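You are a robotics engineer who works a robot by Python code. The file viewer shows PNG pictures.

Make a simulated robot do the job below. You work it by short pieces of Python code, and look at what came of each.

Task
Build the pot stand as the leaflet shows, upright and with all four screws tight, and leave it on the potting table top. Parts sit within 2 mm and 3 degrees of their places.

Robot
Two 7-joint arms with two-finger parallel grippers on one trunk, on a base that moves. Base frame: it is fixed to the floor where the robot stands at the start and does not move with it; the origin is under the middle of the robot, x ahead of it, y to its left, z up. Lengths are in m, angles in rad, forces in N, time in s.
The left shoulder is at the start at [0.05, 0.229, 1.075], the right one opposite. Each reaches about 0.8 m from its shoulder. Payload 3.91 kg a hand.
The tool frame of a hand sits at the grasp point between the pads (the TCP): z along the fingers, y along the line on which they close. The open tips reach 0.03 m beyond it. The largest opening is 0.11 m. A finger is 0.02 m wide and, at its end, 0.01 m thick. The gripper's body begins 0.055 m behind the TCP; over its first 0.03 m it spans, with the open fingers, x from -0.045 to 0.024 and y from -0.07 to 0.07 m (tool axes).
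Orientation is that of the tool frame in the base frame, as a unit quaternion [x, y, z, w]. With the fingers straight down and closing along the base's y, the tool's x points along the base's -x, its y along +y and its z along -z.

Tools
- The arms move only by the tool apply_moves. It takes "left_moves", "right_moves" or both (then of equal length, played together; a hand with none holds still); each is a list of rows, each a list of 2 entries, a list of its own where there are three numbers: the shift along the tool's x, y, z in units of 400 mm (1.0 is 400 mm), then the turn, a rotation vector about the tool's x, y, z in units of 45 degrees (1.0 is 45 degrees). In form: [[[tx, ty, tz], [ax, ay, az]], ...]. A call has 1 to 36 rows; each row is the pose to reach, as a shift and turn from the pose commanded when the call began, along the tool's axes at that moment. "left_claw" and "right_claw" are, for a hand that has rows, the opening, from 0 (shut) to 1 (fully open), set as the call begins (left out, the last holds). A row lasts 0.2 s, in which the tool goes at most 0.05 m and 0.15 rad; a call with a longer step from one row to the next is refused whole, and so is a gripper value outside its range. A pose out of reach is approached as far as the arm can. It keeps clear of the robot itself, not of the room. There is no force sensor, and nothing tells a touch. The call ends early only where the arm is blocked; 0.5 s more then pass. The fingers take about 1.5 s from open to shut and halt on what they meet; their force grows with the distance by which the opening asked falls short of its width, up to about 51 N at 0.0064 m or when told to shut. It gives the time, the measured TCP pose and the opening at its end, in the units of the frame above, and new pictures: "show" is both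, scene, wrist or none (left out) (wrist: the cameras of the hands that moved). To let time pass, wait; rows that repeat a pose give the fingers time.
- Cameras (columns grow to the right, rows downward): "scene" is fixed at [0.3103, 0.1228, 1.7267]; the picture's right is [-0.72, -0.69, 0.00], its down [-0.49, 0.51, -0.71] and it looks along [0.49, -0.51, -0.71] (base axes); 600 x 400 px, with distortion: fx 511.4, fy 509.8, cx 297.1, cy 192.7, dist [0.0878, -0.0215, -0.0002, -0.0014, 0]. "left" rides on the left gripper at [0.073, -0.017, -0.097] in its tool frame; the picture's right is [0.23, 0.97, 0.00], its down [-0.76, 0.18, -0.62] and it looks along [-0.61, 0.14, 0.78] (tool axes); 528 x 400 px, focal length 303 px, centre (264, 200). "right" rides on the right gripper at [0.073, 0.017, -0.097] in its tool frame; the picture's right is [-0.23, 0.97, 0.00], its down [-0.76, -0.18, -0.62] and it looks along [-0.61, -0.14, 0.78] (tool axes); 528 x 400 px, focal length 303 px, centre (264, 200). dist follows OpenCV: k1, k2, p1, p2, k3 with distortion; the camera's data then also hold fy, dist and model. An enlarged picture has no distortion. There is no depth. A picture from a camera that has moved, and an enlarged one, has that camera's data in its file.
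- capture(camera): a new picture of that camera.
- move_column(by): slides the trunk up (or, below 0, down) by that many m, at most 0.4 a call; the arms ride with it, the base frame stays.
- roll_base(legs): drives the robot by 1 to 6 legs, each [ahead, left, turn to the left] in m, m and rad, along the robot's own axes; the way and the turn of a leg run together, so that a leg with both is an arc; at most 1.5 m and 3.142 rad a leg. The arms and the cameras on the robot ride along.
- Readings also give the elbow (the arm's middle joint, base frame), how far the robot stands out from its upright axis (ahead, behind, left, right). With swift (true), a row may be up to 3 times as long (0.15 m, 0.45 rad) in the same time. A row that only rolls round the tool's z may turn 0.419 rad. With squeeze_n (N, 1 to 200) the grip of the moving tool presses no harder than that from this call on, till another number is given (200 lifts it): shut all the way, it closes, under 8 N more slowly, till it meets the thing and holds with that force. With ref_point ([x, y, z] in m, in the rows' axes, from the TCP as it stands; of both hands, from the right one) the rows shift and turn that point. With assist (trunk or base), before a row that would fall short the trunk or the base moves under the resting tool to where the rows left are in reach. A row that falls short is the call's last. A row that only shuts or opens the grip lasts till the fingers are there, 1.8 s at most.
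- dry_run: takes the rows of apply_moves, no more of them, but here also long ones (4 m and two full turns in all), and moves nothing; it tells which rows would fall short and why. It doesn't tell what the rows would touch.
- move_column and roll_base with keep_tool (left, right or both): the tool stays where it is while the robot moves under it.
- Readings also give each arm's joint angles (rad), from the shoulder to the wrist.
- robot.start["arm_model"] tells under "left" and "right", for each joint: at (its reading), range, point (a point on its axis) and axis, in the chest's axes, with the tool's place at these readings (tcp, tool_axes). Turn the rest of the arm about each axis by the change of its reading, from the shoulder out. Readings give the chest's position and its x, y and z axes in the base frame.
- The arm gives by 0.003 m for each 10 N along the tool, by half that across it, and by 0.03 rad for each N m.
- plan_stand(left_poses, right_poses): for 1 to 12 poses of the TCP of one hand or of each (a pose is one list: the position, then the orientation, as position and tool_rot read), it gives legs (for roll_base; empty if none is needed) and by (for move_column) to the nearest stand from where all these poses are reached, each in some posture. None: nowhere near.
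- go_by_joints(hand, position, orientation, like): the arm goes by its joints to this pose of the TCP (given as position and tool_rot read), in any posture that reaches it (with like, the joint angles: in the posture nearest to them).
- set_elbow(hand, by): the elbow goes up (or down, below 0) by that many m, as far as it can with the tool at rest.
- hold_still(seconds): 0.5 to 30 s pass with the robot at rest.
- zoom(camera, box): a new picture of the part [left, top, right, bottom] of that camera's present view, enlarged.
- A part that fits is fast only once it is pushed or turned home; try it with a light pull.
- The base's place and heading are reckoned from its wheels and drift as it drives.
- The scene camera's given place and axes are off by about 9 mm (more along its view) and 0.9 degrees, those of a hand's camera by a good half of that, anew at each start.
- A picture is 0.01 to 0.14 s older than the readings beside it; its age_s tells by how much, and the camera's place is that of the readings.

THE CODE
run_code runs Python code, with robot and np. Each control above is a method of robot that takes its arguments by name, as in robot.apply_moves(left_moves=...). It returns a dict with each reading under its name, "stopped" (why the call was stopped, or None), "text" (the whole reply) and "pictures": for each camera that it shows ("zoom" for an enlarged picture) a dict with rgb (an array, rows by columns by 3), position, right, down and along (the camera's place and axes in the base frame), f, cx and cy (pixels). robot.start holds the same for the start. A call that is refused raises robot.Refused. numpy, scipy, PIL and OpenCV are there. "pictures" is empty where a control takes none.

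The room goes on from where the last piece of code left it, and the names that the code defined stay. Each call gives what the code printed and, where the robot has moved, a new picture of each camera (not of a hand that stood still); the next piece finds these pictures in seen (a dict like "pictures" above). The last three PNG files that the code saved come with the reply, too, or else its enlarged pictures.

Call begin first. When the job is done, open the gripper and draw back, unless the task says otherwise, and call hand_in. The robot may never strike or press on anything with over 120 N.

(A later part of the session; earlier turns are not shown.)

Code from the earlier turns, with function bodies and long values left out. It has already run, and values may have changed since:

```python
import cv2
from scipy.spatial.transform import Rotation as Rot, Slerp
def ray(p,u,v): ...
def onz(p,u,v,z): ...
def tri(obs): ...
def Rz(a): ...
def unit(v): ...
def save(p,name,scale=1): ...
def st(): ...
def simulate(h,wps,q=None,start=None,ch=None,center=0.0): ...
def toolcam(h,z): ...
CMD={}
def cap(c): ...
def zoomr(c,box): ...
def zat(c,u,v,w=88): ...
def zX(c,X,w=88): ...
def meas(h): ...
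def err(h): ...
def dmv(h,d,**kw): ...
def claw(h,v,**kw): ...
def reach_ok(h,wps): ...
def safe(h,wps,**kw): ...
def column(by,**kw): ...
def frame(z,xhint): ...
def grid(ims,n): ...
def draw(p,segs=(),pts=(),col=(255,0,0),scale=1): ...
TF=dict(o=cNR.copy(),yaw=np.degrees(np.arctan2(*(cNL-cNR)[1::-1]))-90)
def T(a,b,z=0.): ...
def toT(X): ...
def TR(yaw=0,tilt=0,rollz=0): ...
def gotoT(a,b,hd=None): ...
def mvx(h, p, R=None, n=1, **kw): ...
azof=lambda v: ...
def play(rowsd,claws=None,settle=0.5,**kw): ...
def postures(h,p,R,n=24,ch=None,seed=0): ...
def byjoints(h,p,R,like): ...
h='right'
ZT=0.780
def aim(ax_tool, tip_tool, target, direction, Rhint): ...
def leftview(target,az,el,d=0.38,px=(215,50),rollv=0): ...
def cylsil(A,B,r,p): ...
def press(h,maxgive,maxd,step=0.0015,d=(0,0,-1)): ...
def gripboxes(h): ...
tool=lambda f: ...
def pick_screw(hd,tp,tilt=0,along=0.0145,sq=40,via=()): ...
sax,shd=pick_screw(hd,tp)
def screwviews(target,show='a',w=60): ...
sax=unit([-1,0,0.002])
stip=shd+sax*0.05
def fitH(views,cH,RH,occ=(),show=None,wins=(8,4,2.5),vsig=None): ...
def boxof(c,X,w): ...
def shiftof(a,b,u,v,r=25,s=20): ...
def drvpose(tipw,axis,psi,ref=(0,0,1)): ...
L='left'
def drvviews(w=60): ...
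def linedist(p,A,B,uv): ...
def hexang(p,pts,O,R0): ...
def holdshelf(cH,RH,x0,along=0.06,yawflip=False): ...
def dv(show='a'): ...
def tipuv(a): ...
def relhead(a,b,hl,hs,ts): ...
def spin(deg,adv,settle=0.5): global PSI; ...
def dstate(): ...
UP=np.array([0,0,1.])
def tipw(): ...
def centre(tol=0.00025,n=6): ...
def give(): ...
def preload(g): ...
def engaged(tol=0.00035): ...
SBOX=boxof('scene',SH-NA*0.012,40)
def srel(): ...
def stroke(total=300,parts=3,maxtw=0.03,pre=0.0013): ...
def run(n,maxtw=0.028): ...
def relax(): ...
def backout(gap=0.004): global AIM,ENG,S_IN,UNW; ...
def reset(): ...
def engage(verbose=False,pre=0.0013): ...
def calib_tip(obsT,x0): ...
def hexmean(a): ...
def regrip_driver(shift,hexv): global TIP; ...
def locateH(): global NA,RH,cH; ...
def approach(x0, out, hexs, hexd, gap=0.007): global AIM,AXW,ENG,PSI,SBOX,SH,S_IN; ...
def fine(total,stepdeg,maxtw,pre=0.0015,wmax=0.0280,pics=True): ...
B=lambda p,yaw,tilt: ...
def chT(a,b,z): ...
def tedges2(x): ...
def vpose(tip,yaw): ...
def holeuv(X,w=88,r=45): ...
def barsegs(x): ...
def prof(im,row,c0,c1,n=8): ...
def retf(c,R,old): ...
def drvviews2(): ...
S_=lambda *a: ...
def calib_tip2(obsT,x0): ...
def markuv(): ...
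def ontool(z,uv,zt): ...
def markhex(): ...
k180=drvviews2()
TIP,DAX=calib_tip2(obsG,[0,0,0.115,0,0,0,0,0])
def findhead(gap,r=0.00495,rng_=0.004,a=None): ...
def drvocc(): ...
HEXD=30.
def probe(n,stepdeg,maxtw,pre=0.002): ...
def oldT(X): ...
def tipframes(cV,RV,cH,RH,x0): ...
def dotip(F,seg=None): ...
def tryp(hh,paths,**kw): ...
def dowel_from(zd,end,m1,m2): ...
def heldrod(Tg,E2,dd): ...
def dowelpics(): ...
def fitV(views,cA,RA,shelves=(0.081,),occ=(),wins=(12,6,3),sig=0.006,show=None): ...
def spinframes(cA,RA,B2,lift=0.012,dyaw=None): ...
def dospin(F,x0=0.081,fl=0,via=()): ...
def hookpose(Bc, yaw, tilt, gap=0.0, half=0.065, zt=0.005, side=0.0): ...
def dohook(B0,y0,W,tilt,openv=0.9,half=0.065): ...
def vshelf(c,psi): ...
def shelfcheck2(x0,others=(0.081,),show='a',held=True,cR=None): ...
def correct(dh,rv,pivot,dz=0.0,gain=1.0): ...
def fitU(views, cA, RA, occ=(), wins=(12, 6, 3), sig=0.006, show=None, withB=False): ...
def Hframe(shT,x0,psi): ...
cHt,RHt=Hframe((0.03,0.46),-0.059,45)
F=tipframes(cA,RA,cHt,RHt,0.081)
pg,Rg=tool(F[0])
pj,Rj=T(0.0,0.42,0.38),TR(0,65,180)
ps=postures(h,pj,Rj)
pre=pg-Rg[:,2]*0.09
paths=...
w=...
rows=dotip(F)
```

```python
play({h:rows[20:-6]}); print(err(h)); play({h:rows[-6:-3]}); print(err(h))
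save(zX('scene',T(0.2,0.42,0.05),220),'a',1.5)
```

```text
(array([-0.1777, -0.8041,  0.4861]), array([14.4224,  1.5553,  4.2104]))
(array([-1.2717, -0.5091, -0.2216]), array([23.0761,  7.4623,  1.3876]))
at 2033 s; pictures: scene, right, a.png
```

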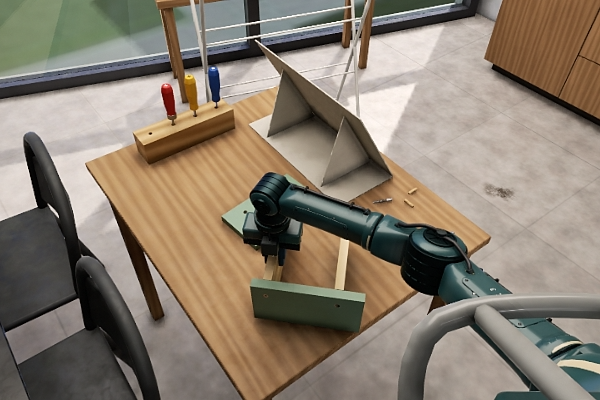

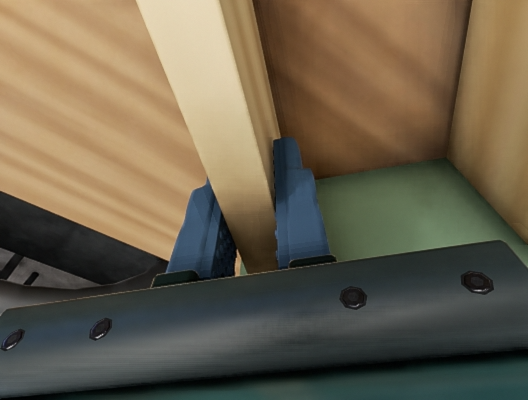

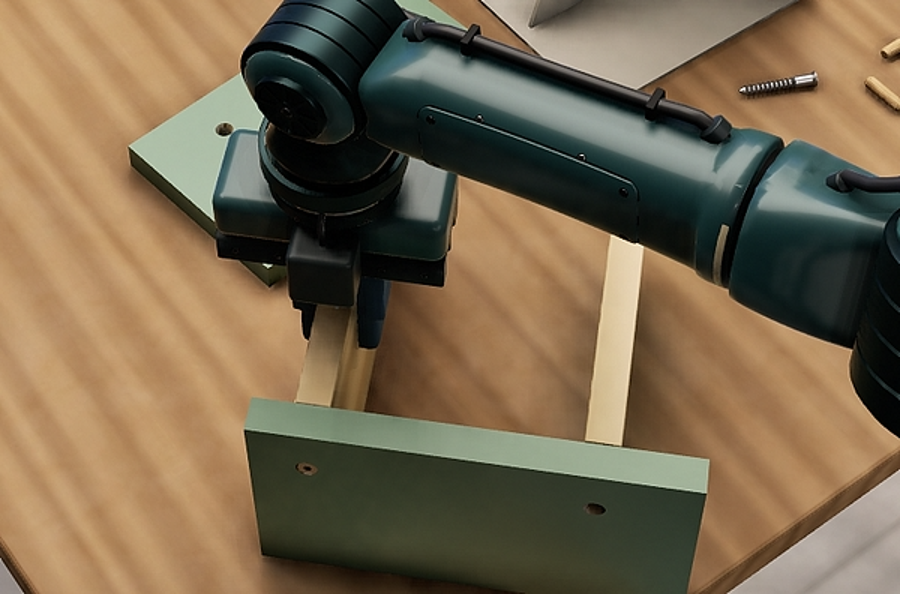

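```python
sh=Rz(TF['yaw'])@[-0.005,0,0]
play({h:[(p+sh,R) for p,R in rows[-4:]]}); print(err(h))
claw(h,0.22); claw(h,0.45); dmv(h,[0,0,0.09],step=0.02)
cH,RH=cHt+sh,RHt
tryp(h,[[(T(0.12,0.42,0.25),TR(-45,0,180-s*90)),(T(0.05,0.42,0.27),TR(-20,0,0))] for s in(-1,1)],claw=1.0)
v1=cap(h); save(v1,'a',1.5); st()
```

```text
(array([-1.668 ,  1.9156,  1.8346]), array([ 4.5232, -3.6412,  4.8514]))
path 0
left [0.5821 0.2971 1.1802] [ 0.304  0.904 -0.094  0.286] 0.075 [ 1.684  1.616 -1.114  2.105  1.854 -1.445  0.037] [0.2773, 0.5147, 1.1897]
right [ 0.615  -0.3433  1.049 ] [0.246 0.969 0.    0.   ] 0.11 [ 1.421  0.846 -1.175  1.618  1.48  -1.857  1.112] [0.3688, -0.4936, 1.1564]
base [0.1583, -0.0144, -0.124] chest [0.16, -0.015, 1.1817] out [0.543, 0.295, 0.6, 0.52] t 2043.8
at 2044 s; pictures: scene, right, a.png
```

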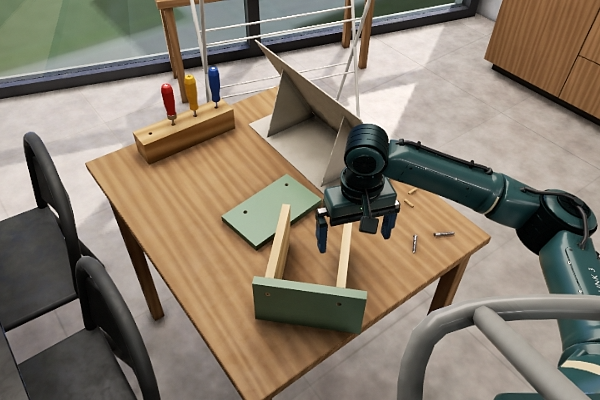

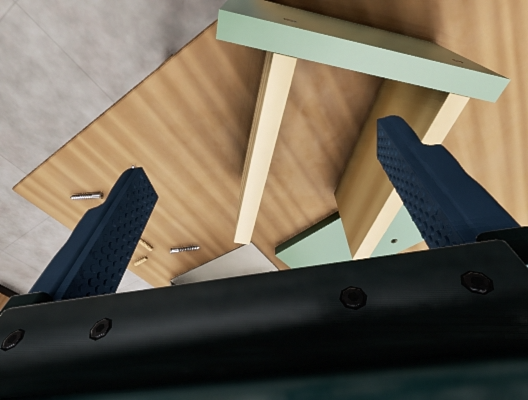

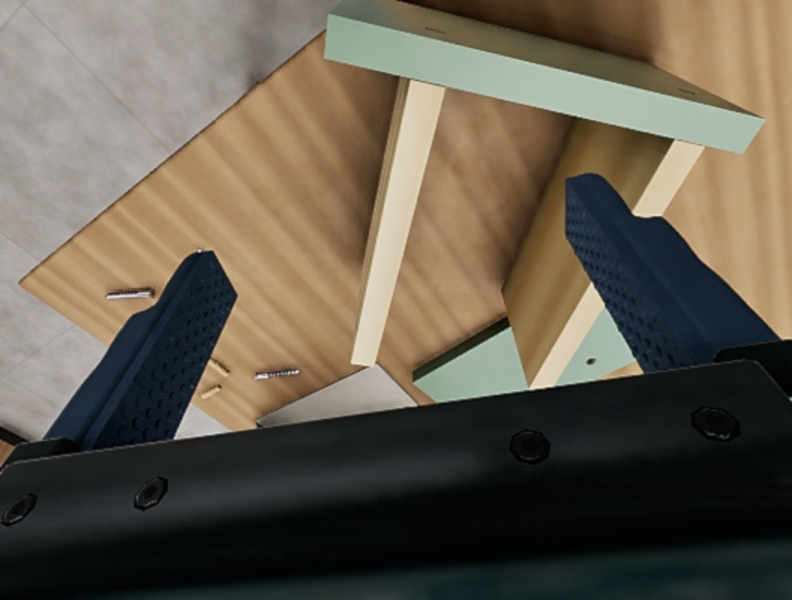

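```python
cH,RH=fitH([v1],cH,RH,occ=gripboxes(h),wins=(12,6,3)); NA=unit([RH[0,2],RH[1,2],0]); AXW=NA.copy(); SH=cH+RH@[-0.059,0.035,-0.018]; print(toT(SH),azof(NA)-TF['yaw'])
gotoT(-0.49,0.545); column(0.02)
w=[(T(0.06,0.22,0.2),TR(60)),(T(0.09,0.17,0.085),TR(160,8))]; print(reach_ok(h,w)); safe(h,w,claw=0.5)
zs_=zX(h,T(0.09,0.17,0.004),150); save(zs_,'a',2)
```

```text
joint n 196 med 0.15 inl 0.95
A moved [ 0.8668  0.3202 -0.2271] [-0.025  -0.0129  0.0934]
[0.0258 0.4604 0.0998] -44.90658353819944
(True, 'every row is in reach')
at 2054 s; pictures: scene, right, left, a.png
```

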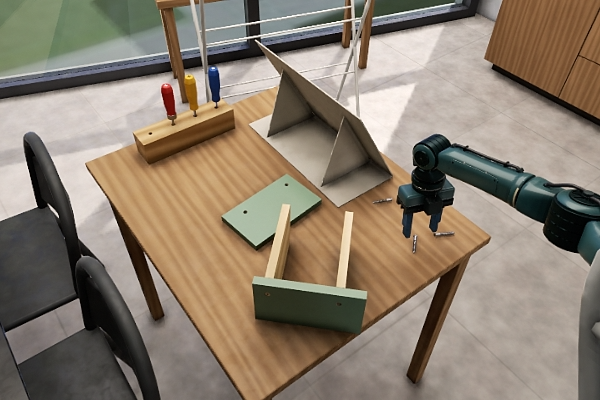

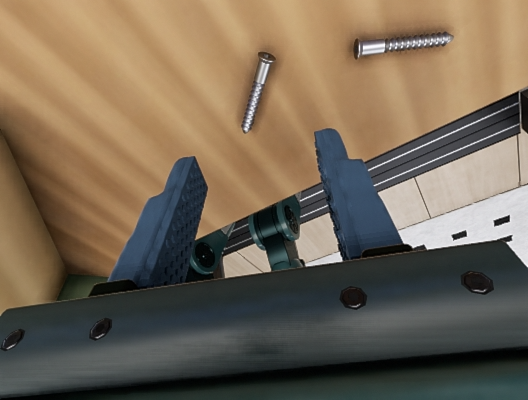

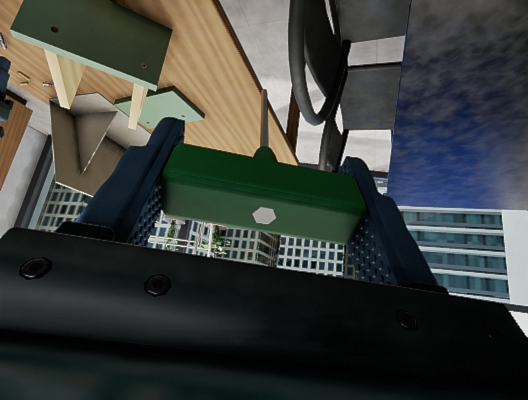

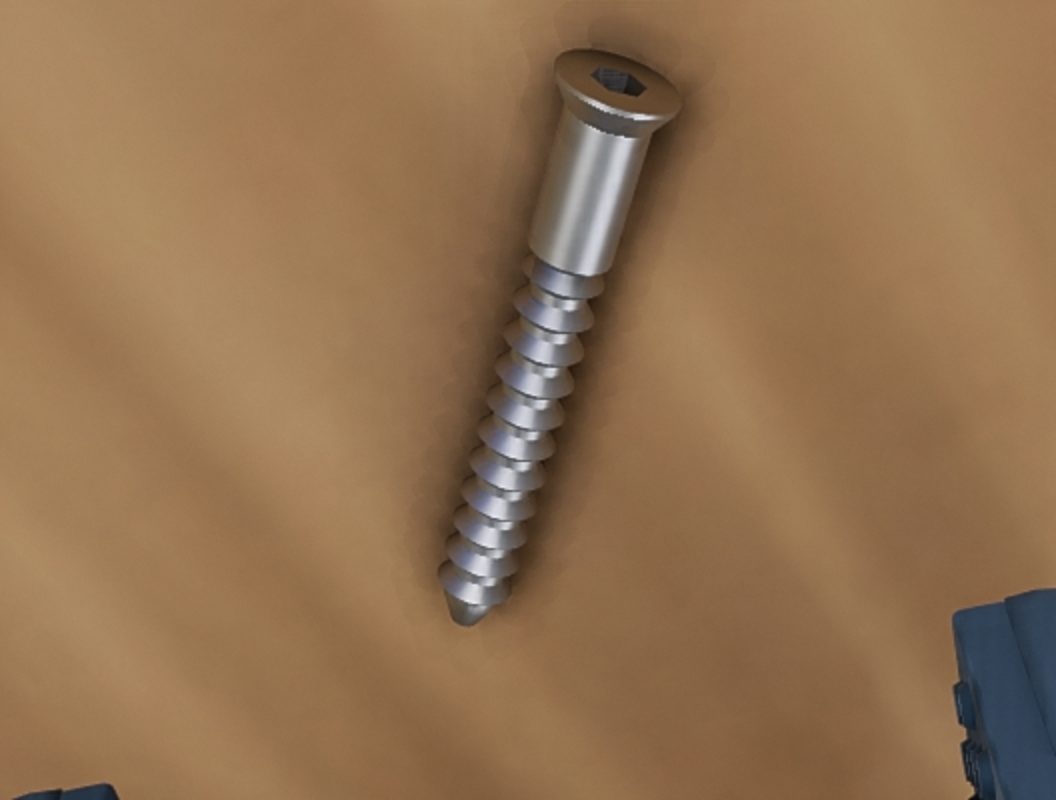

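```python
print('old',sax,shd,stip)
hd=onz(zs_,309,41,ZT+0.005); tp=onz(zs_,233.5,310,ZT+0.0032); print(np.linalg.norm(tp-hd),azof(tp-hd)-TF['yaw'])
sax,shd=pick_screw(hd,tp); print(sax,shd)
z=zat(h,255,150,110); tc=toolcam(h,z); sax=unit([-1,0,0.002]); stip=shd+sax*0.05
save(draw(tc,cylsil(shd,stip,0.0035,tc),[shd,stip],scale=2),'a')
```

```text
old [-1.     0.     0.002] [0.0142 0.     0.0255] [-0.0358  0.      0.0256]
0.05001448801145131 131.75444331155842
touch [0.0, 0.8, -0.5, 0.2, 1.1, 2.2] at [ 0.6296 -0.6069  0.8093]
tip z 0.7793 xy err [0.1007 0.5646]
width 0.0057 0.0057
[-0.9993  0.      0.0368] [0.015  0.     0.0244]
at 2069 s; pictures: scene, right, a.png
```

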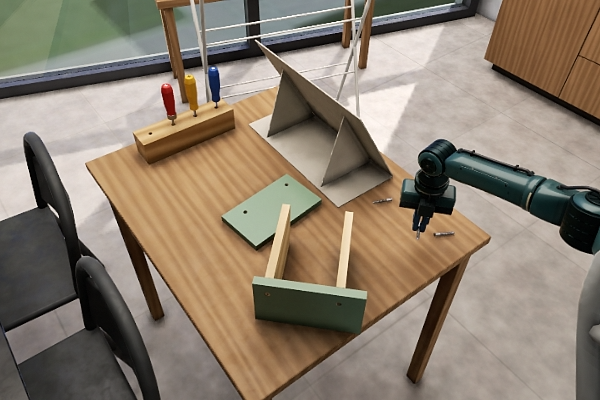

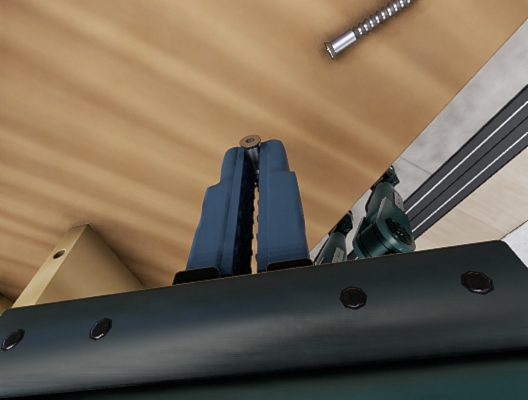

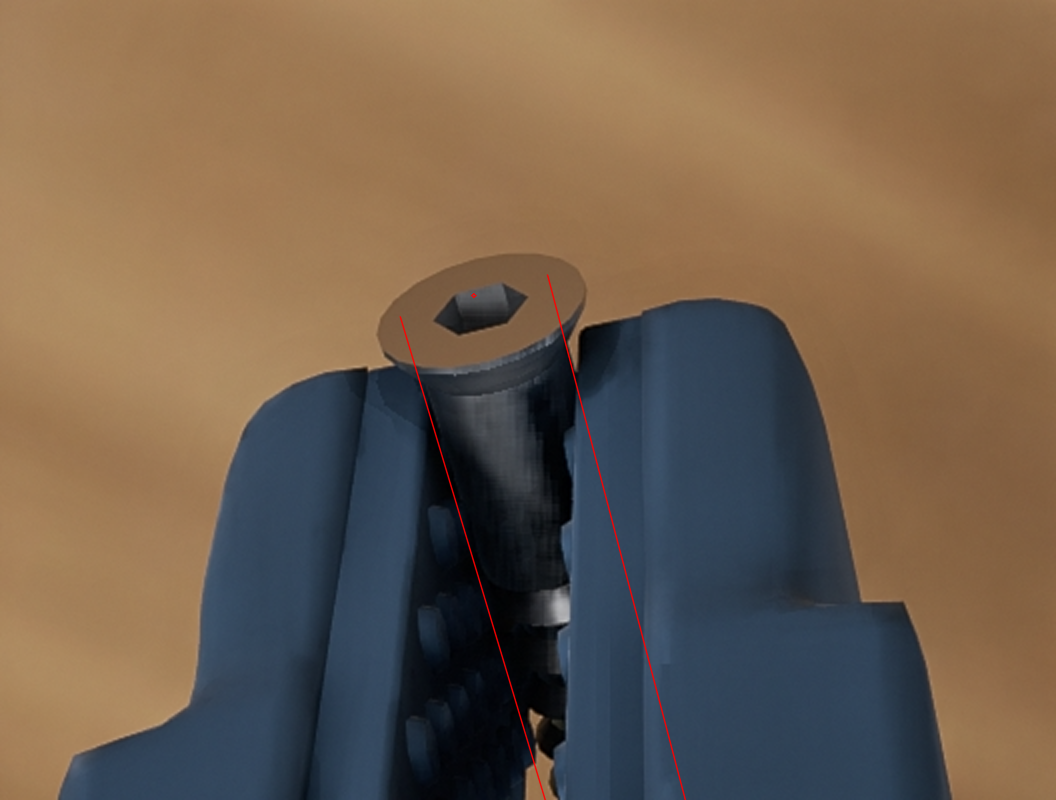

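```python
shd=ontoolR=None
tc=toolcam(h,z); o,d=ray(tc,481/2,308/2); hh=o+d*(0.0249-o[2])/d[2]; print(hh); shd=np.array([hh[0],0,0.0249]); stip=shd+sax*0.05
p,R=leftview(SH,-80,18,0.46); w2=[(p+[0,0,0.08],R),(p,R)]; print(toT(p),toT(p+R@TIP),reach_ok(L,w2)); safe(L,w2)
cH,RH=fitH([cap(L),zX(L,cH,200)],cH,RH,occ=drvocc()); NA=unit([RH[0,2],RH[1,2],0]); AXW=NA.copy(); SH=cH+RH@[-0.059,0.035,-0.018]; SH[2]=ZT+0.1
zh=zX(L,SH,44)
pS,RS_=aim(sax,stip,SH-NA*0.010,NA,TR(-45))
safe(h,[(T(0.06,0.25,0.22),TR(60)),(pS-NA*0.02+[0,0,0.1],RS_),(pS-NA*0.02,RS_)]); mvx(h,pS,RS_,step=0.01)
uL,uR=screwviews(SH-NA*0.02,w=80); save(draw(zh,pts=[SH],scale=1.5),'b')
```

```text
[0.014  0.0001 0.0249]
[-0.01    0.7763  0.257 ] [0.0208 0.6821 0.197 ] (True, 'every row is in reach')
joint n 334 med 0.2 inl 0.93
A moved [ 1.1922 -0.0109  0.2102] [-0.0087 -0.01   -0.01  ]
at 2081 s; pictures: scene, right, left, a.png, b.png
```

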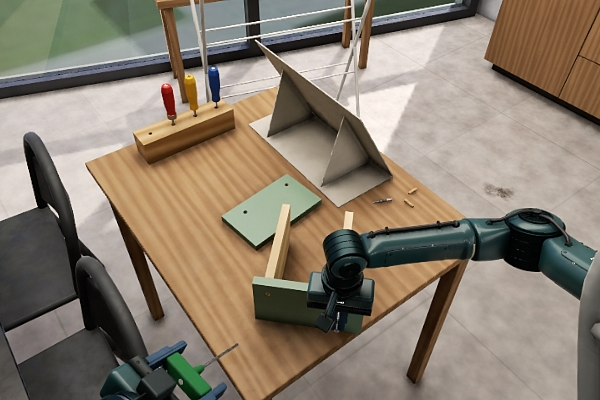

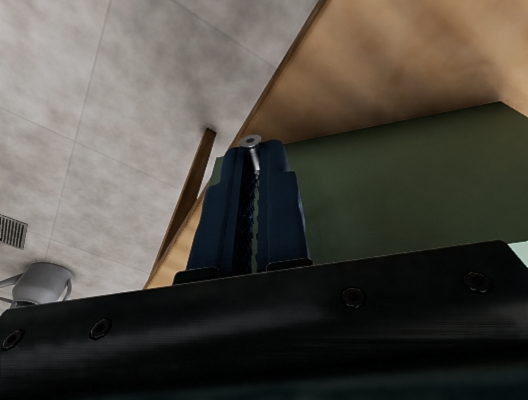

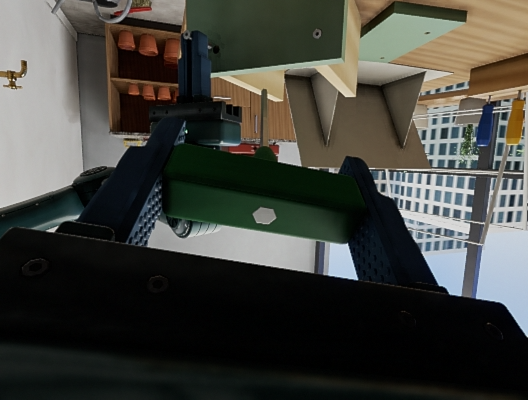

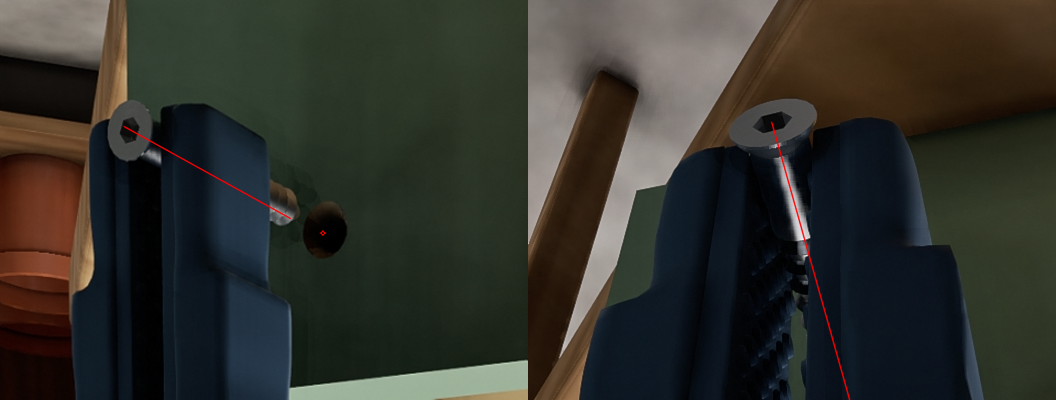

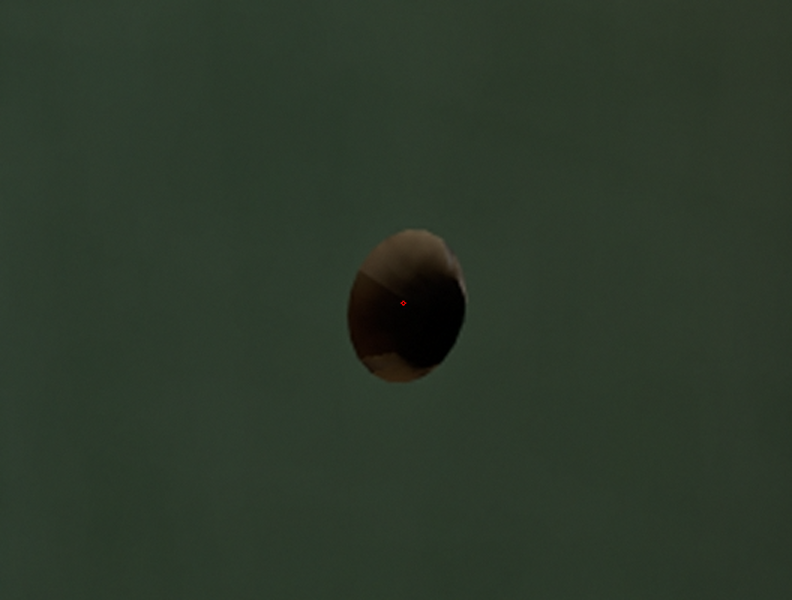

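```python
pS,RS_=aim(sax,stip,SH-NA*0.001,NA,TR(-45)); mvx(h,pS,RS_,step=0.004); print(meas(h)[0]-pS)
a=zX(L,SH-NA*0.003,36); pm,Rm=meas(h); b=zat(h,275,200,132)
a2=dict(a); a2['rgb']=cv2.convertScaleAbs(a['rgb'],alpha=2.2); b2=dict(b); b2['rgb']=cv2.convertScaleAbs(b['rgb'],alpha=2)
save(grid([draw(u,cylsil(pm+Rm@shd,pm+Rm@stip,0.0035,u),[SH,pm+Rm@stip],scale=1.5) for u in(a2,b2)],2),'a')
```

```text
[ 0.0014 -0.0003  0.0001]
at 2084 s; pictures: scene, right, a.png
```

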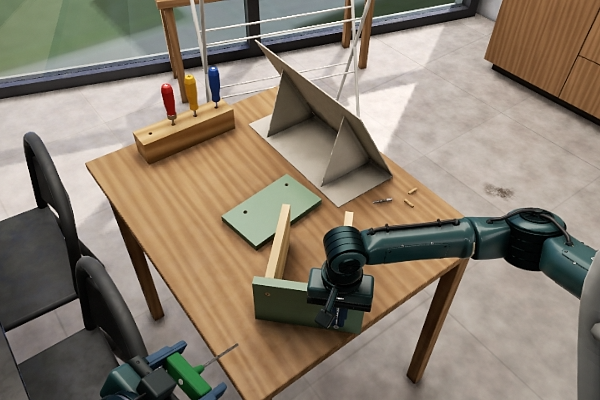

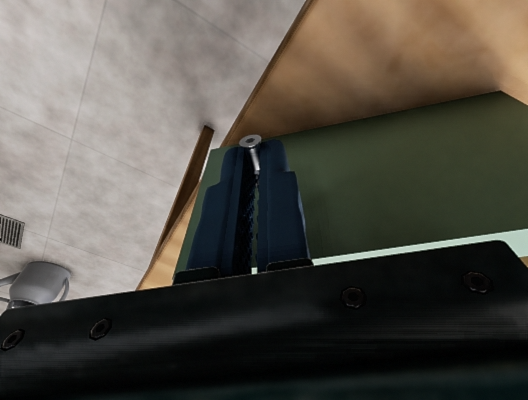

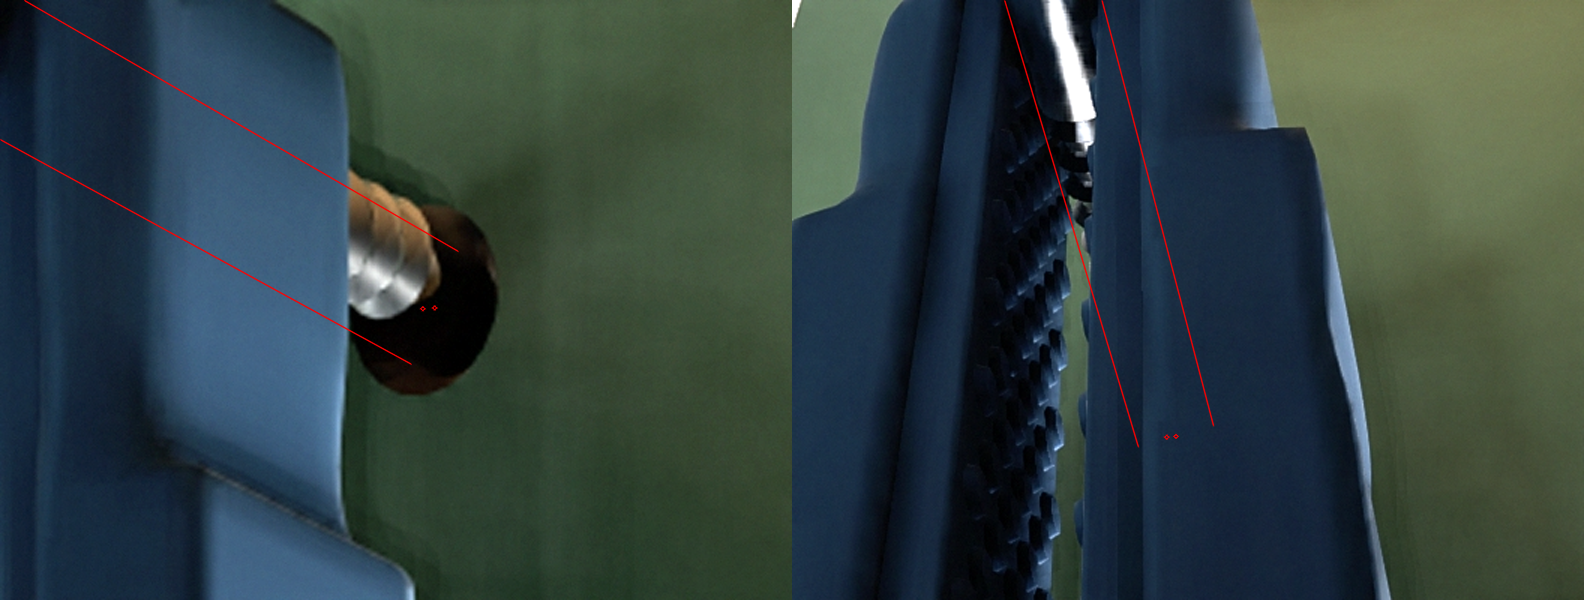

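```python
shd=np.array([0.0143,0,0.0243]); stip=np.array([-0.0357,0,0.0258]); sax=unit(stip-shd)
pS,RS_=aim(sax,stip,SH-NA*0.001,NA,TR(-45)); mvx(h,pS,RS_,step=0.004,n=1); print(meas(h)[0]-pS)
def spic():
    a=zX(L,SH-NA*0.003,36); pm,Rm=meas(h); a2=dict(a); a2['rgb']=cv2.convertScaleAbs(a['rgb'],alpha=2.2)
    return draw(a2,cylsil(pm+Rm@shd,pm+Rm@stip,0.0035,a2),[SH,pm+Rm@stip],scale=1.3)
i1=spic()
log=press(h,0.002,0.008,step=0.0015,d=NA); print(err(h)); i2=spic(); save(grid([i1,i2],2),'a')
```

```text
[ 0.0005 -0.0001  0.0006]
travel,give [(2.0, -0.5), (2.7, 0.3), (3.8, 0.7), (5.8, 0.2), (6.9, 0.6), (9.1, -0.1)]
(array([ 0.2394,  0.2043, -0.4667]), array([ 3.8064, -4.1389, -1.0152]))
at 2091 s; pictures: scene, right, a.png
```

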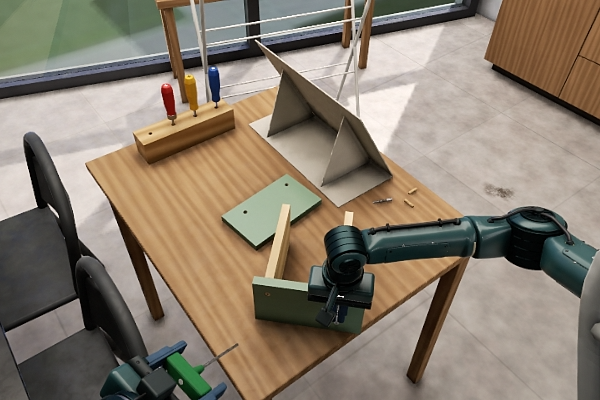

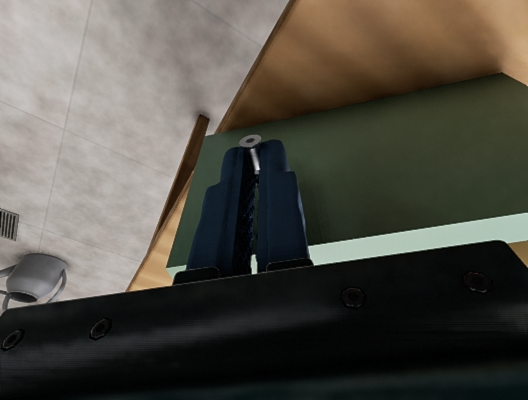

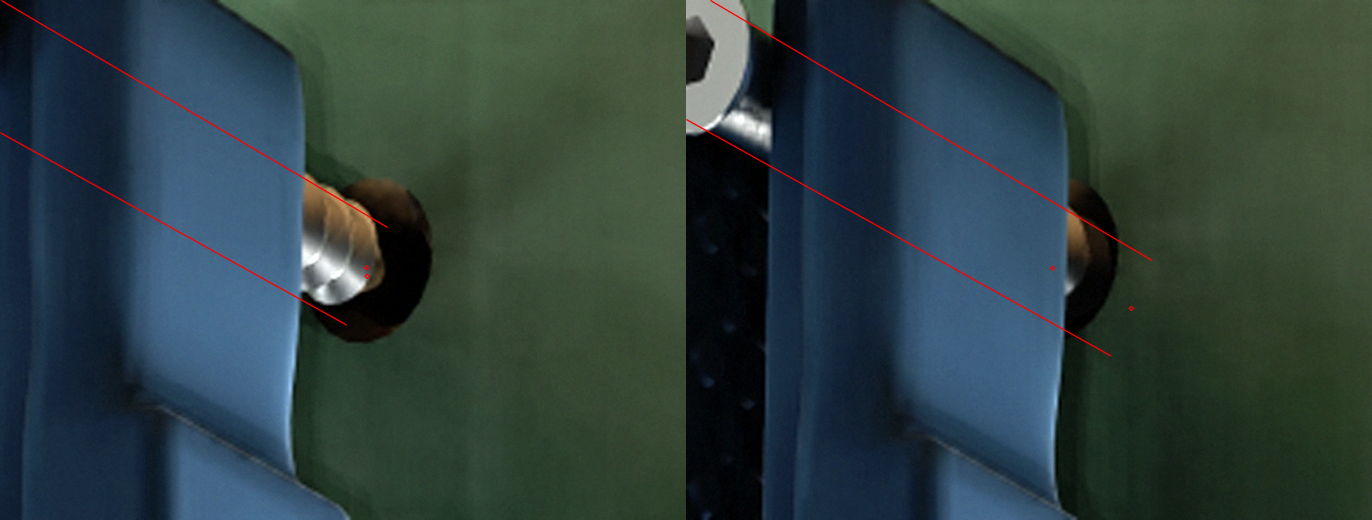

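```python
log=press(h,0.0015,0.0155,step=0.0015,d=NA); pm,Rm=meas(h); print(err(h),'tip depth',(pm+Rm@stip-SH)@NA)
z=zat(h,255,150,110); tc=toolcam(h,z)
save(grid([draw(tc,pts=[shd]),cv2.convertScaleAbs(zX(L,SH-NA*0.015,60)['rgb'],alpha=2)],2),'a',1.3)
c_,R_=fitH([cap(L),zX(L,cH,200)],cH,RH,occ=drvocc()+gripboxes(h))
```

```text
travel,give [(1.7, -0.2), (2.7, 0.3), (4.6, -0.1), (6.1, -0.1), (6.7, 0.8), (9.2, -0.2), (10.1, 0.4), (10.5, 1.5)]
(array([-0.6574,  1.4083, -0.1456]), array([-1.4639,  3.0188, -0.1222])) tip depth 0.0190387367217633
joint n 278 med 0.21 inl 0.91
A moved [-0.2847  0.6107 -0.0884] [-0.0067 -0.0062  0.2445]
at 2099 s; pictures: scene, right, a.png
```

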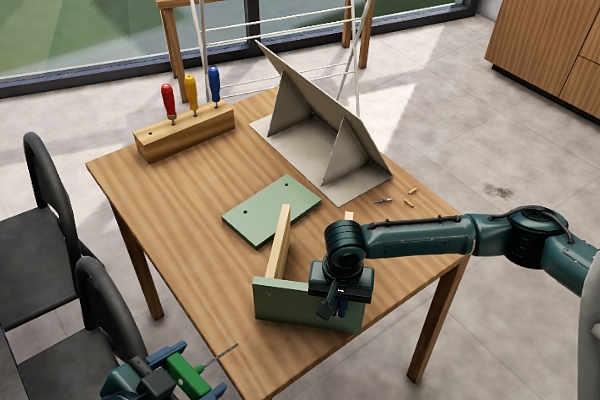

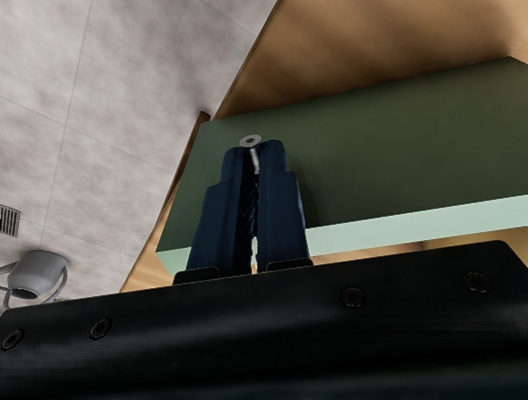

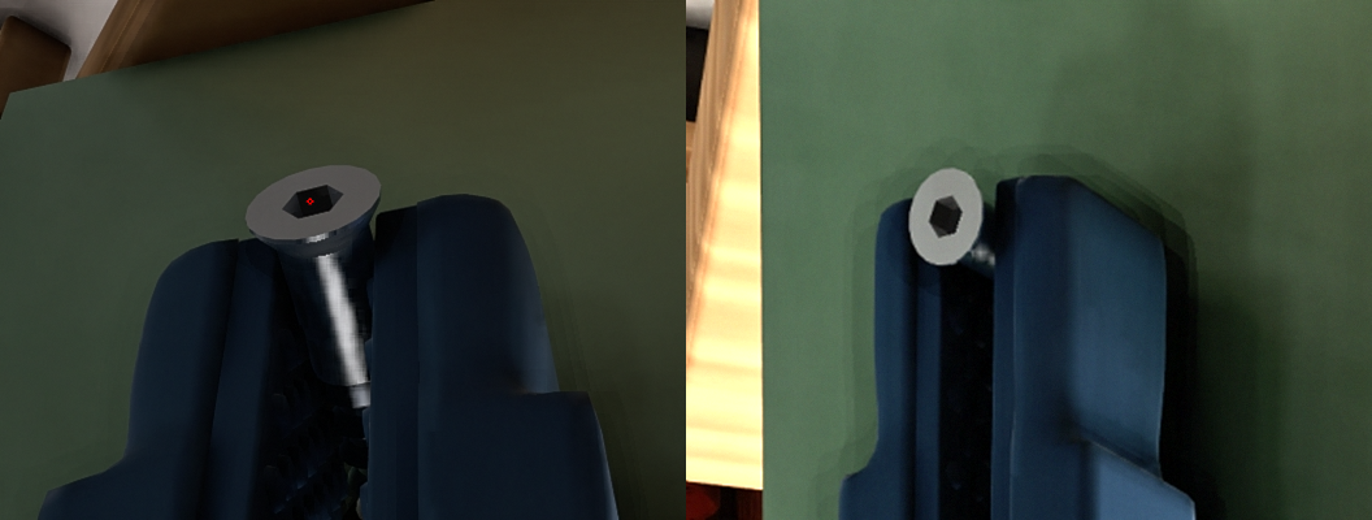

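```python
dmv(h,-NA*0.0007); claw(h,0.09); claw(h,0.25); dmv(h,[0,0,0.07],step=0.01)
cH,RH=c_,R_; NA=unit([RH[0,2],RH[1,2],0]); AXW=NA.copy()
a=zX(L,SH-NA*0.015,60); b=zX('scene',SH-NA*0.015,40)
holdshelf(cH,RH,-0.059)
SH=cH+RH@[-0.059,0.035,-0.018]; SH[2]=ZT+0.1
print(np.degrees(Rot.from_matrix(frame(NA,UP).T@CMD[L][1]).as_rotvec()))
w=[drvpose(SH-NA*0.12+[0,0,0.06],NA,170),drvpose(SH-NA*0.075,NA,120),drvpose(SH-NA*0.06,NA,60)]; print(reach_ok(L,w)); safe(L,w); PSI=60.
locateH(); SH=cH+RH@[-0.059,0.035,-0.018]; c=zX(L,SH-NA*0.03,50); st()
save(grid([cv2.convertScaleAbs(a['rgb'],alpha=2),b,cv2.convertScaleAbs(c['rgb'],alpha=2)],3),'a')
```

```text
hold 0.018 (array([-0.3558, -0.969 , -1.7419]), array([-0.9434, -5.5254, -0.7458])) (array([ 0.163 , -0.6971, -1.6412]), array([-0.1373, -7.6857, -2.1369]))
[  38.1675  -41.0083 -152.0053]
(True, 'every row is in reach')
joint n 154 med 0.17 inl 0.84
A moved [-1.4504 -0.501   0.1893] [-0.003  -0.0025  0.2778]
left [ 0.4965 -0.1603  0.8781] [ 0.39  -0.594  0.702 -0.044] 0.075 [-0.129  0.473 -0.642  1.897  2.473 -0.11  -0.098] [0.1766, 0.2089, 0.9184]
right [ 0.6465 -0.364   0.8885] [0.444 0.896 0.002 0.002] 0.018 [ 1.216  0.401 -1.344  1.143  1.239 -1.503  1.508] [0.3862, -0.5135, 1.1069]
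base [0.1012, -0.1436, -0.126] chest [0.1041, -0.1433, 1.2016] out [0.622, 0.295, 0.43, 0.402] t 2117.0
at 2117 s; pictures: scene, right, left, a.png
```

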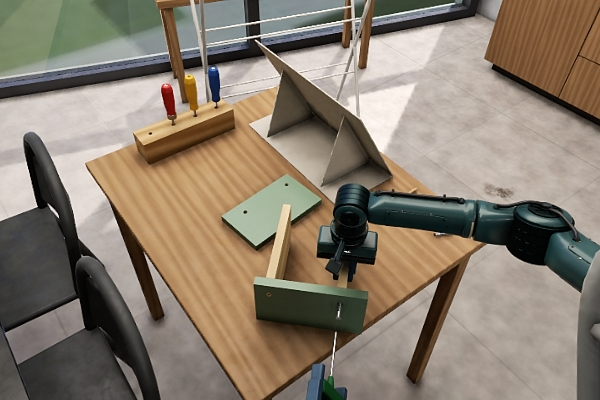

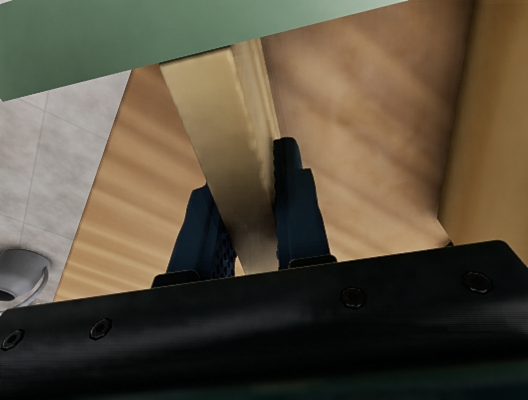

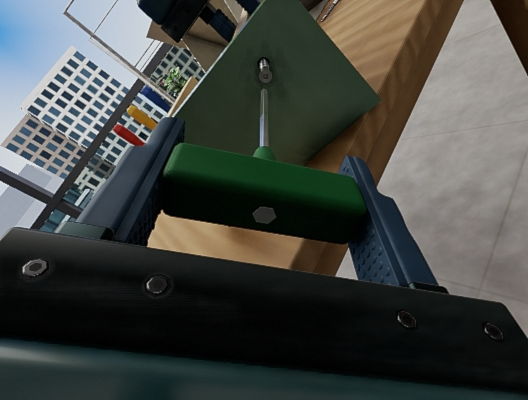

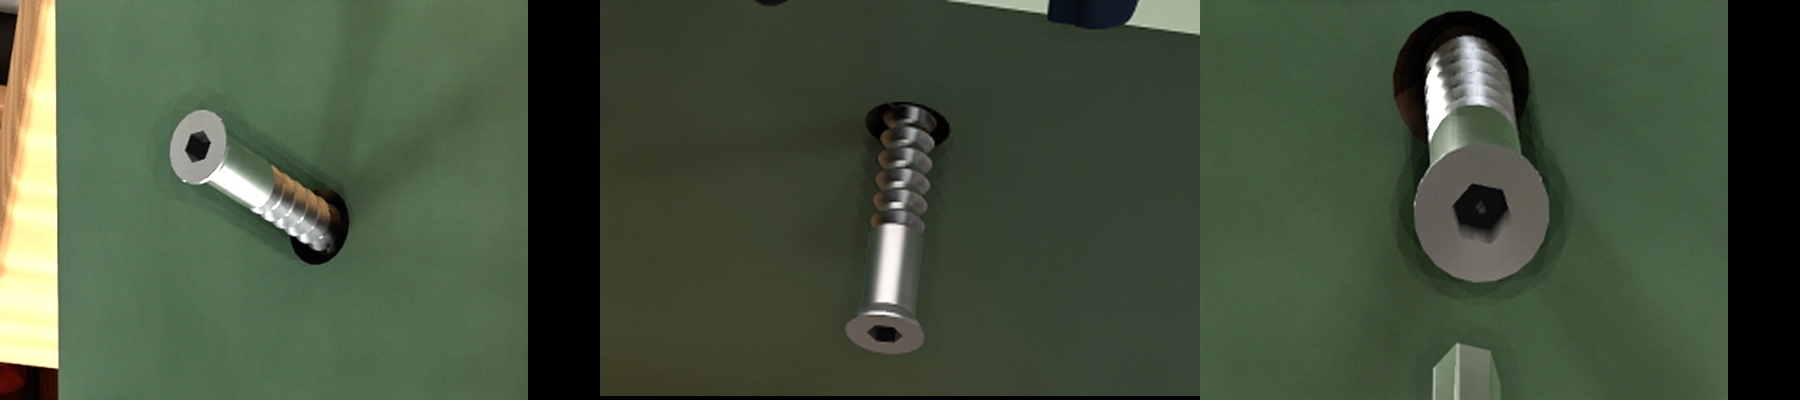

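```python
R0=frame(NA,UP)
Hh,e1=tri([(a,198,146),(b,284,333)]); H0,e2=tri([(a,320,226),(b,308,124)]); rel_=R0.T@(Hh-H0); print('head rel hole',rel_*1000,e1,e2)
HD=SH+R0@rel_
pts=np.array([(1469,183),(1499,189),(1508,216),(1492,241),(1463,235),(1453,209)])-[1200,0]
aa=hexang(c,pts,HD,R0); print(aa.mean(0)*1000); HEXS=hexmean(aa-aa.mean(0)); print('hex',HEXS)
for tgt in(-60,-30,0,300,360,420,480):
    ps=np.linspace(60,tgt,7)[1:]; w=[drvpose(SH-NA*0.035,NA,p_) for p_ in ps]; ok,t=reach_ok(L,w); q,e,m=simulate(L,w); print(tgt,ok,np.round(q,2),round(e,4),t[:110] if not ok else '')
```

```text
head rel hole [ -1.2378  -0.7072 -30.4493] [0.001120851759446516, 0.0011208517594466895] [0.0011430978378847306, 0.0011430978378848236]
[-0.392   1.0608  0.    ]
hex 24.809391924695788
-60 True [-0.05  0.44 -0.71  1.85  2.86 -0.07  1.62] 0.0 
-30 True [-0.05  0.44 -0.72  1.84  2.86 -0.07  1.1 ] 0.0 
0 True [-0.04  0.44 -0.72  1.85  2.86 -0.07  0.58] 0.0 
300 False [-0.25  0.1  -0.35  1.85  1.57 -0.43 -3.  ] 0.1955 left hand would fall short: row 6 (row 6: joint 7 at its end (1 is at the shoulder); short by 0.001 m and 0.64
360 False [-0.24  0.14 -0.38  1.85  1.57 -0.39 -3.  ] 0.5005 left hand would fall short: row 5, 6 (row 5: joint 7 at its end (1 is at the shoulder); short by 0.001 m and 0
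420 False [-0.22  0.17 -0.41  1.86  1.57 -0.34 -3.  ] 0.8067 left hand would fall short: row 4, 5, 6 (row 4: joint 7 at its end (1 is at the shoulder); short by 0.001 m an
Traceback (most recent call last):
  File "code232", line 7, in <module>
    ps=np.linspace(60,tgt,7)[1:]; w=[drvpose(SH-NA*0.035,NA,p_) for p_ in ps]; ok,t=reach_ok(L,w); q,e,m=simulate(L,w); print(tgt,ok,np.round(q,2),round(e,4),t[:110] if not ok else '')
                                                                                    ~~~~~~~~^^^^^
  File "code29", line 58, in reach_ok
    t=robot.dry_run(**{h+'_moves':rel(CMD[h],rows)})['text']
      ~~~~~~~~~~~~~^^^^^^^^^^^^^^^^^^^^^^^^^^^^^^^^^
Refused: 9.332860813692632 is not a number from -8.88889 to 8.88889
at 2117 s; pictures: scene
```

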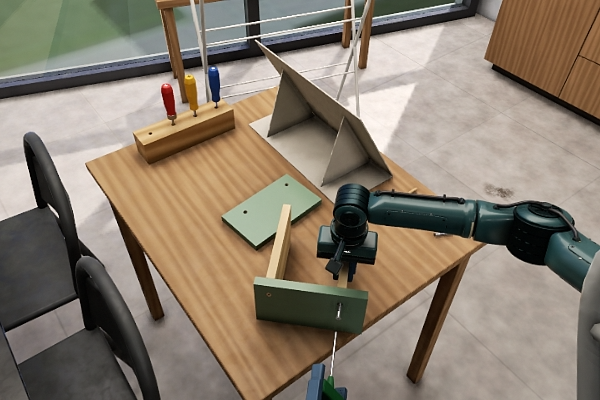

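```python
PSI0=-65.
approach(-0.059,0.0304,HEXS,HEXD); print(PSI,dstate())
d,sc,img=findhead(0.007); print(d*1000,sc)
ok,i=engage(verbose=True); print(ok,i,dstate())
d,sc,img2=findhead(0.0); print(d*1000,sc)
save(grid([cv2.convertScaleAbs(img,alpha=1.5),cv2.convertScaleAbs(img2,alpha=1.5),zoomr('scene',SBOX)],3),'a')
```

```text
-65.19060807530421 {'psi': -65, 'tip': [0.1, -0.2, -36.7], 'give': -1.5, 'twist': 2.6, 'j7': 2.068, 'w': 0.075}
[-0.9483 -1.8184  0.    ] 23.3274560546875
   [(6.3, [-0.7, -1.9]), (6.2, [-0.7, -0.7]), (5.0, [0.5, 0.0]), (2.7, [0.4, 0.3]), (2.2, [0.1, 0.5]), (1.0, [-0.5, -0.2]), (0.3, [-0.2, -0.1]), (-1.8, [-0.1, 0.2]), (-2.9, [-0.4, 0.3])] depth 4.0
True 0 {'psi': -65, 'tip': [-1.0, -0.9, -26.3], 'give': 0.7, 'twist': 1.5, 'j7': 2.066, 'w': 0.075}
[-0.5189  0.2961  0.    ] 21.861068725585938
at 2133 s; pictures: scene, left, a.png
```

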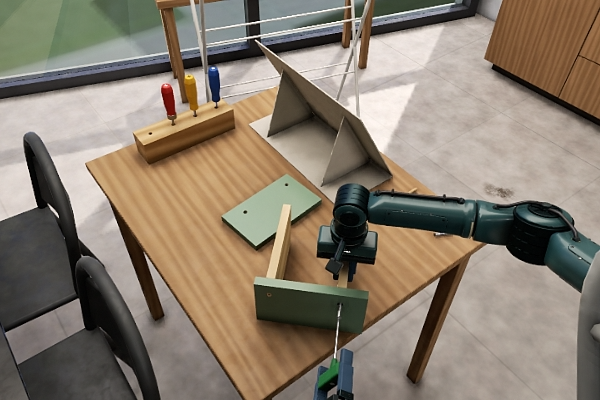

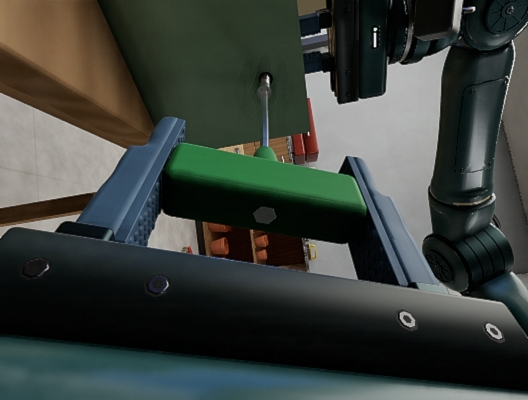

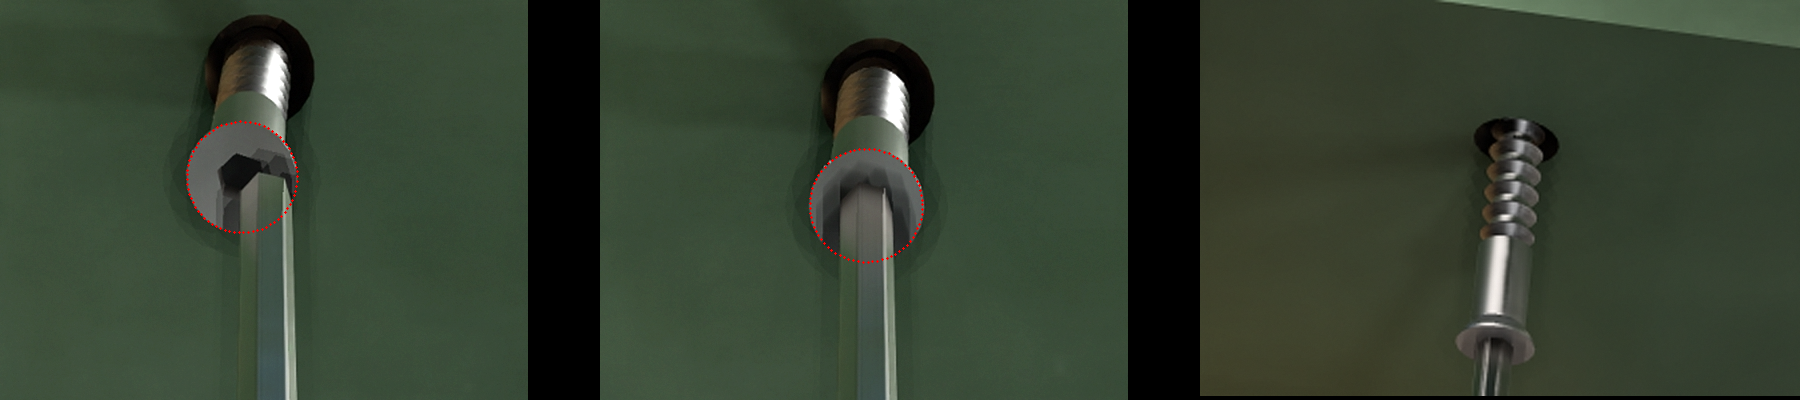

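```python
dmv(L,UP*0.0008+np.cross(UP,AXW)*0.0005); preload(0.002); preload(0.002); print(dstate(),findhead(0.0)[0]*1000)
i0=zoomr('scene',SBOX)
ok,s=stroke(maxtw=0.04,pre=0.002); print(ok,s)
d,sc,img2=findhead(0.0)
save(grid([i0,zoomr('scene',SBOX),cv2.convertScaleAbs(img2,alpha=1.5)],3),'a')
```

```text
{'psi': -65, 'tip': [0.1, -1.3, -25.8], 'give': 1.8, 'twist': 2.2, 'j7': 2.07, 'w': 0.075} [-0.5194  0.2795  0.    ]
stroke [(-104.1, 2.2, 7.1, 0.1), (-102.3, 1.0, 9.8, 0.0), (-102.2, 2.6, 10.2, 0.1)] j7 -2.501 w 0.075 sig [-0.58  0.32]
True {'psi': 235, 'tip': [-1.8, 0.6, -23.0], 'give': 2.6, 'twist': 10.2, 'j7': -2.501, 'w': 0.075}
at 2148 s; pictures: scene, left, a.png
```

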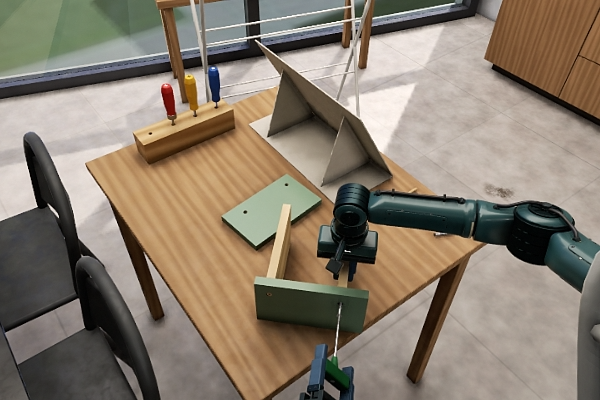

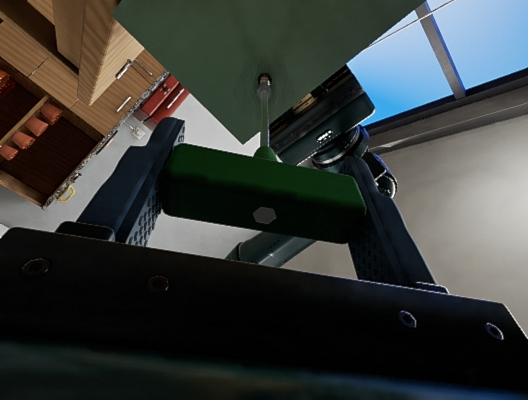

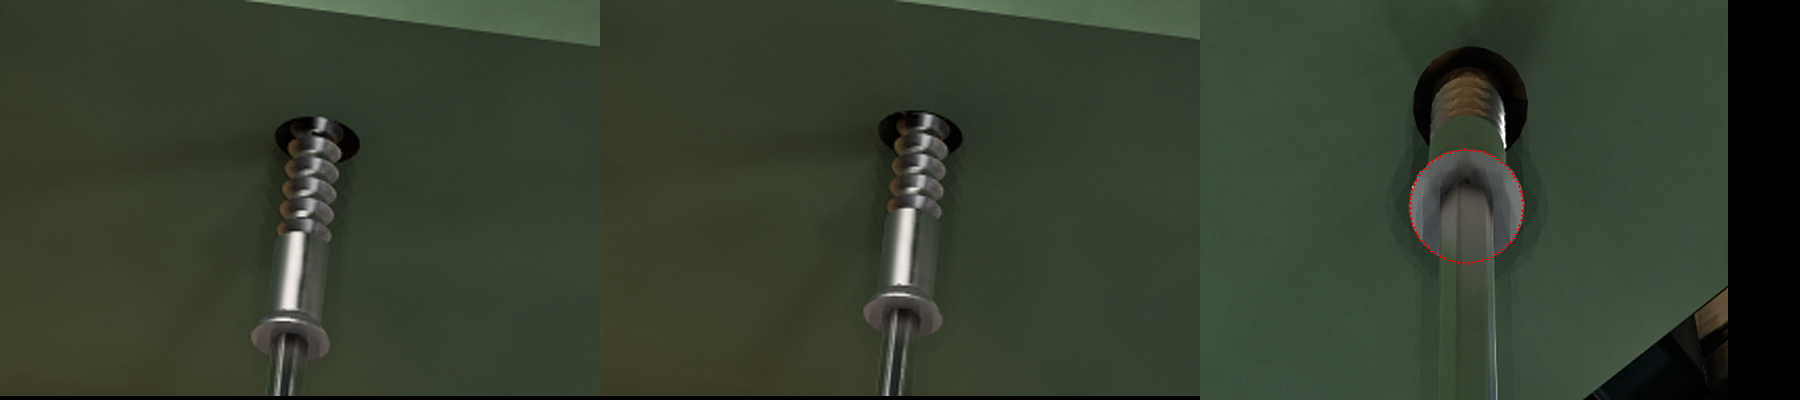

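```python
print(findhead(0.0)[0]*1000,srel()*1000)
spin(-3,0); print(relax()); preload(0.003); print(findhead(0.0)[0]*1000,srel()*1000,dstate())
spin(2,0); print(relax()); preload(0.0035); print(findhead(0.0)[0]*1000,srel()*1000,dstate())
print(markhex()); a=zat(L,262,118,88); print(ontool(a,(386.5/1.4,61/1.4),0.116)); save(grid([a,k180[0]],2),'a',1.4)
```

```text
[-0.5798  0.3184  0.    ] -102.1872665453255
[-0.3 -0.3  0.7]
[-0.6     0.3119  0.    ] -102.57558266716005 {'psi': 232, 'tip': [-1.4, -0.2, -23.2], 'give': 2.9, 'twist': -5.0, 'j7': -2.461, 'w': 0.075}
[0.2 0.1 0.4]
[-0.6357  0.2872  0.    ] -101.89823458369074 {'psi': 234, 'tip': [-1.0, 0.9, -22.4], 'give': 3.5, 'twist': 5.7, 'j7': -2.475, 'w': 0.075}
(array([-0.2118,  0.4117]), -0.5050312764516789, 4.0953505693457695)
[ 0.0009 -0.0006  0.116 ]
at 2153 s; pictures: scene, a.png
```

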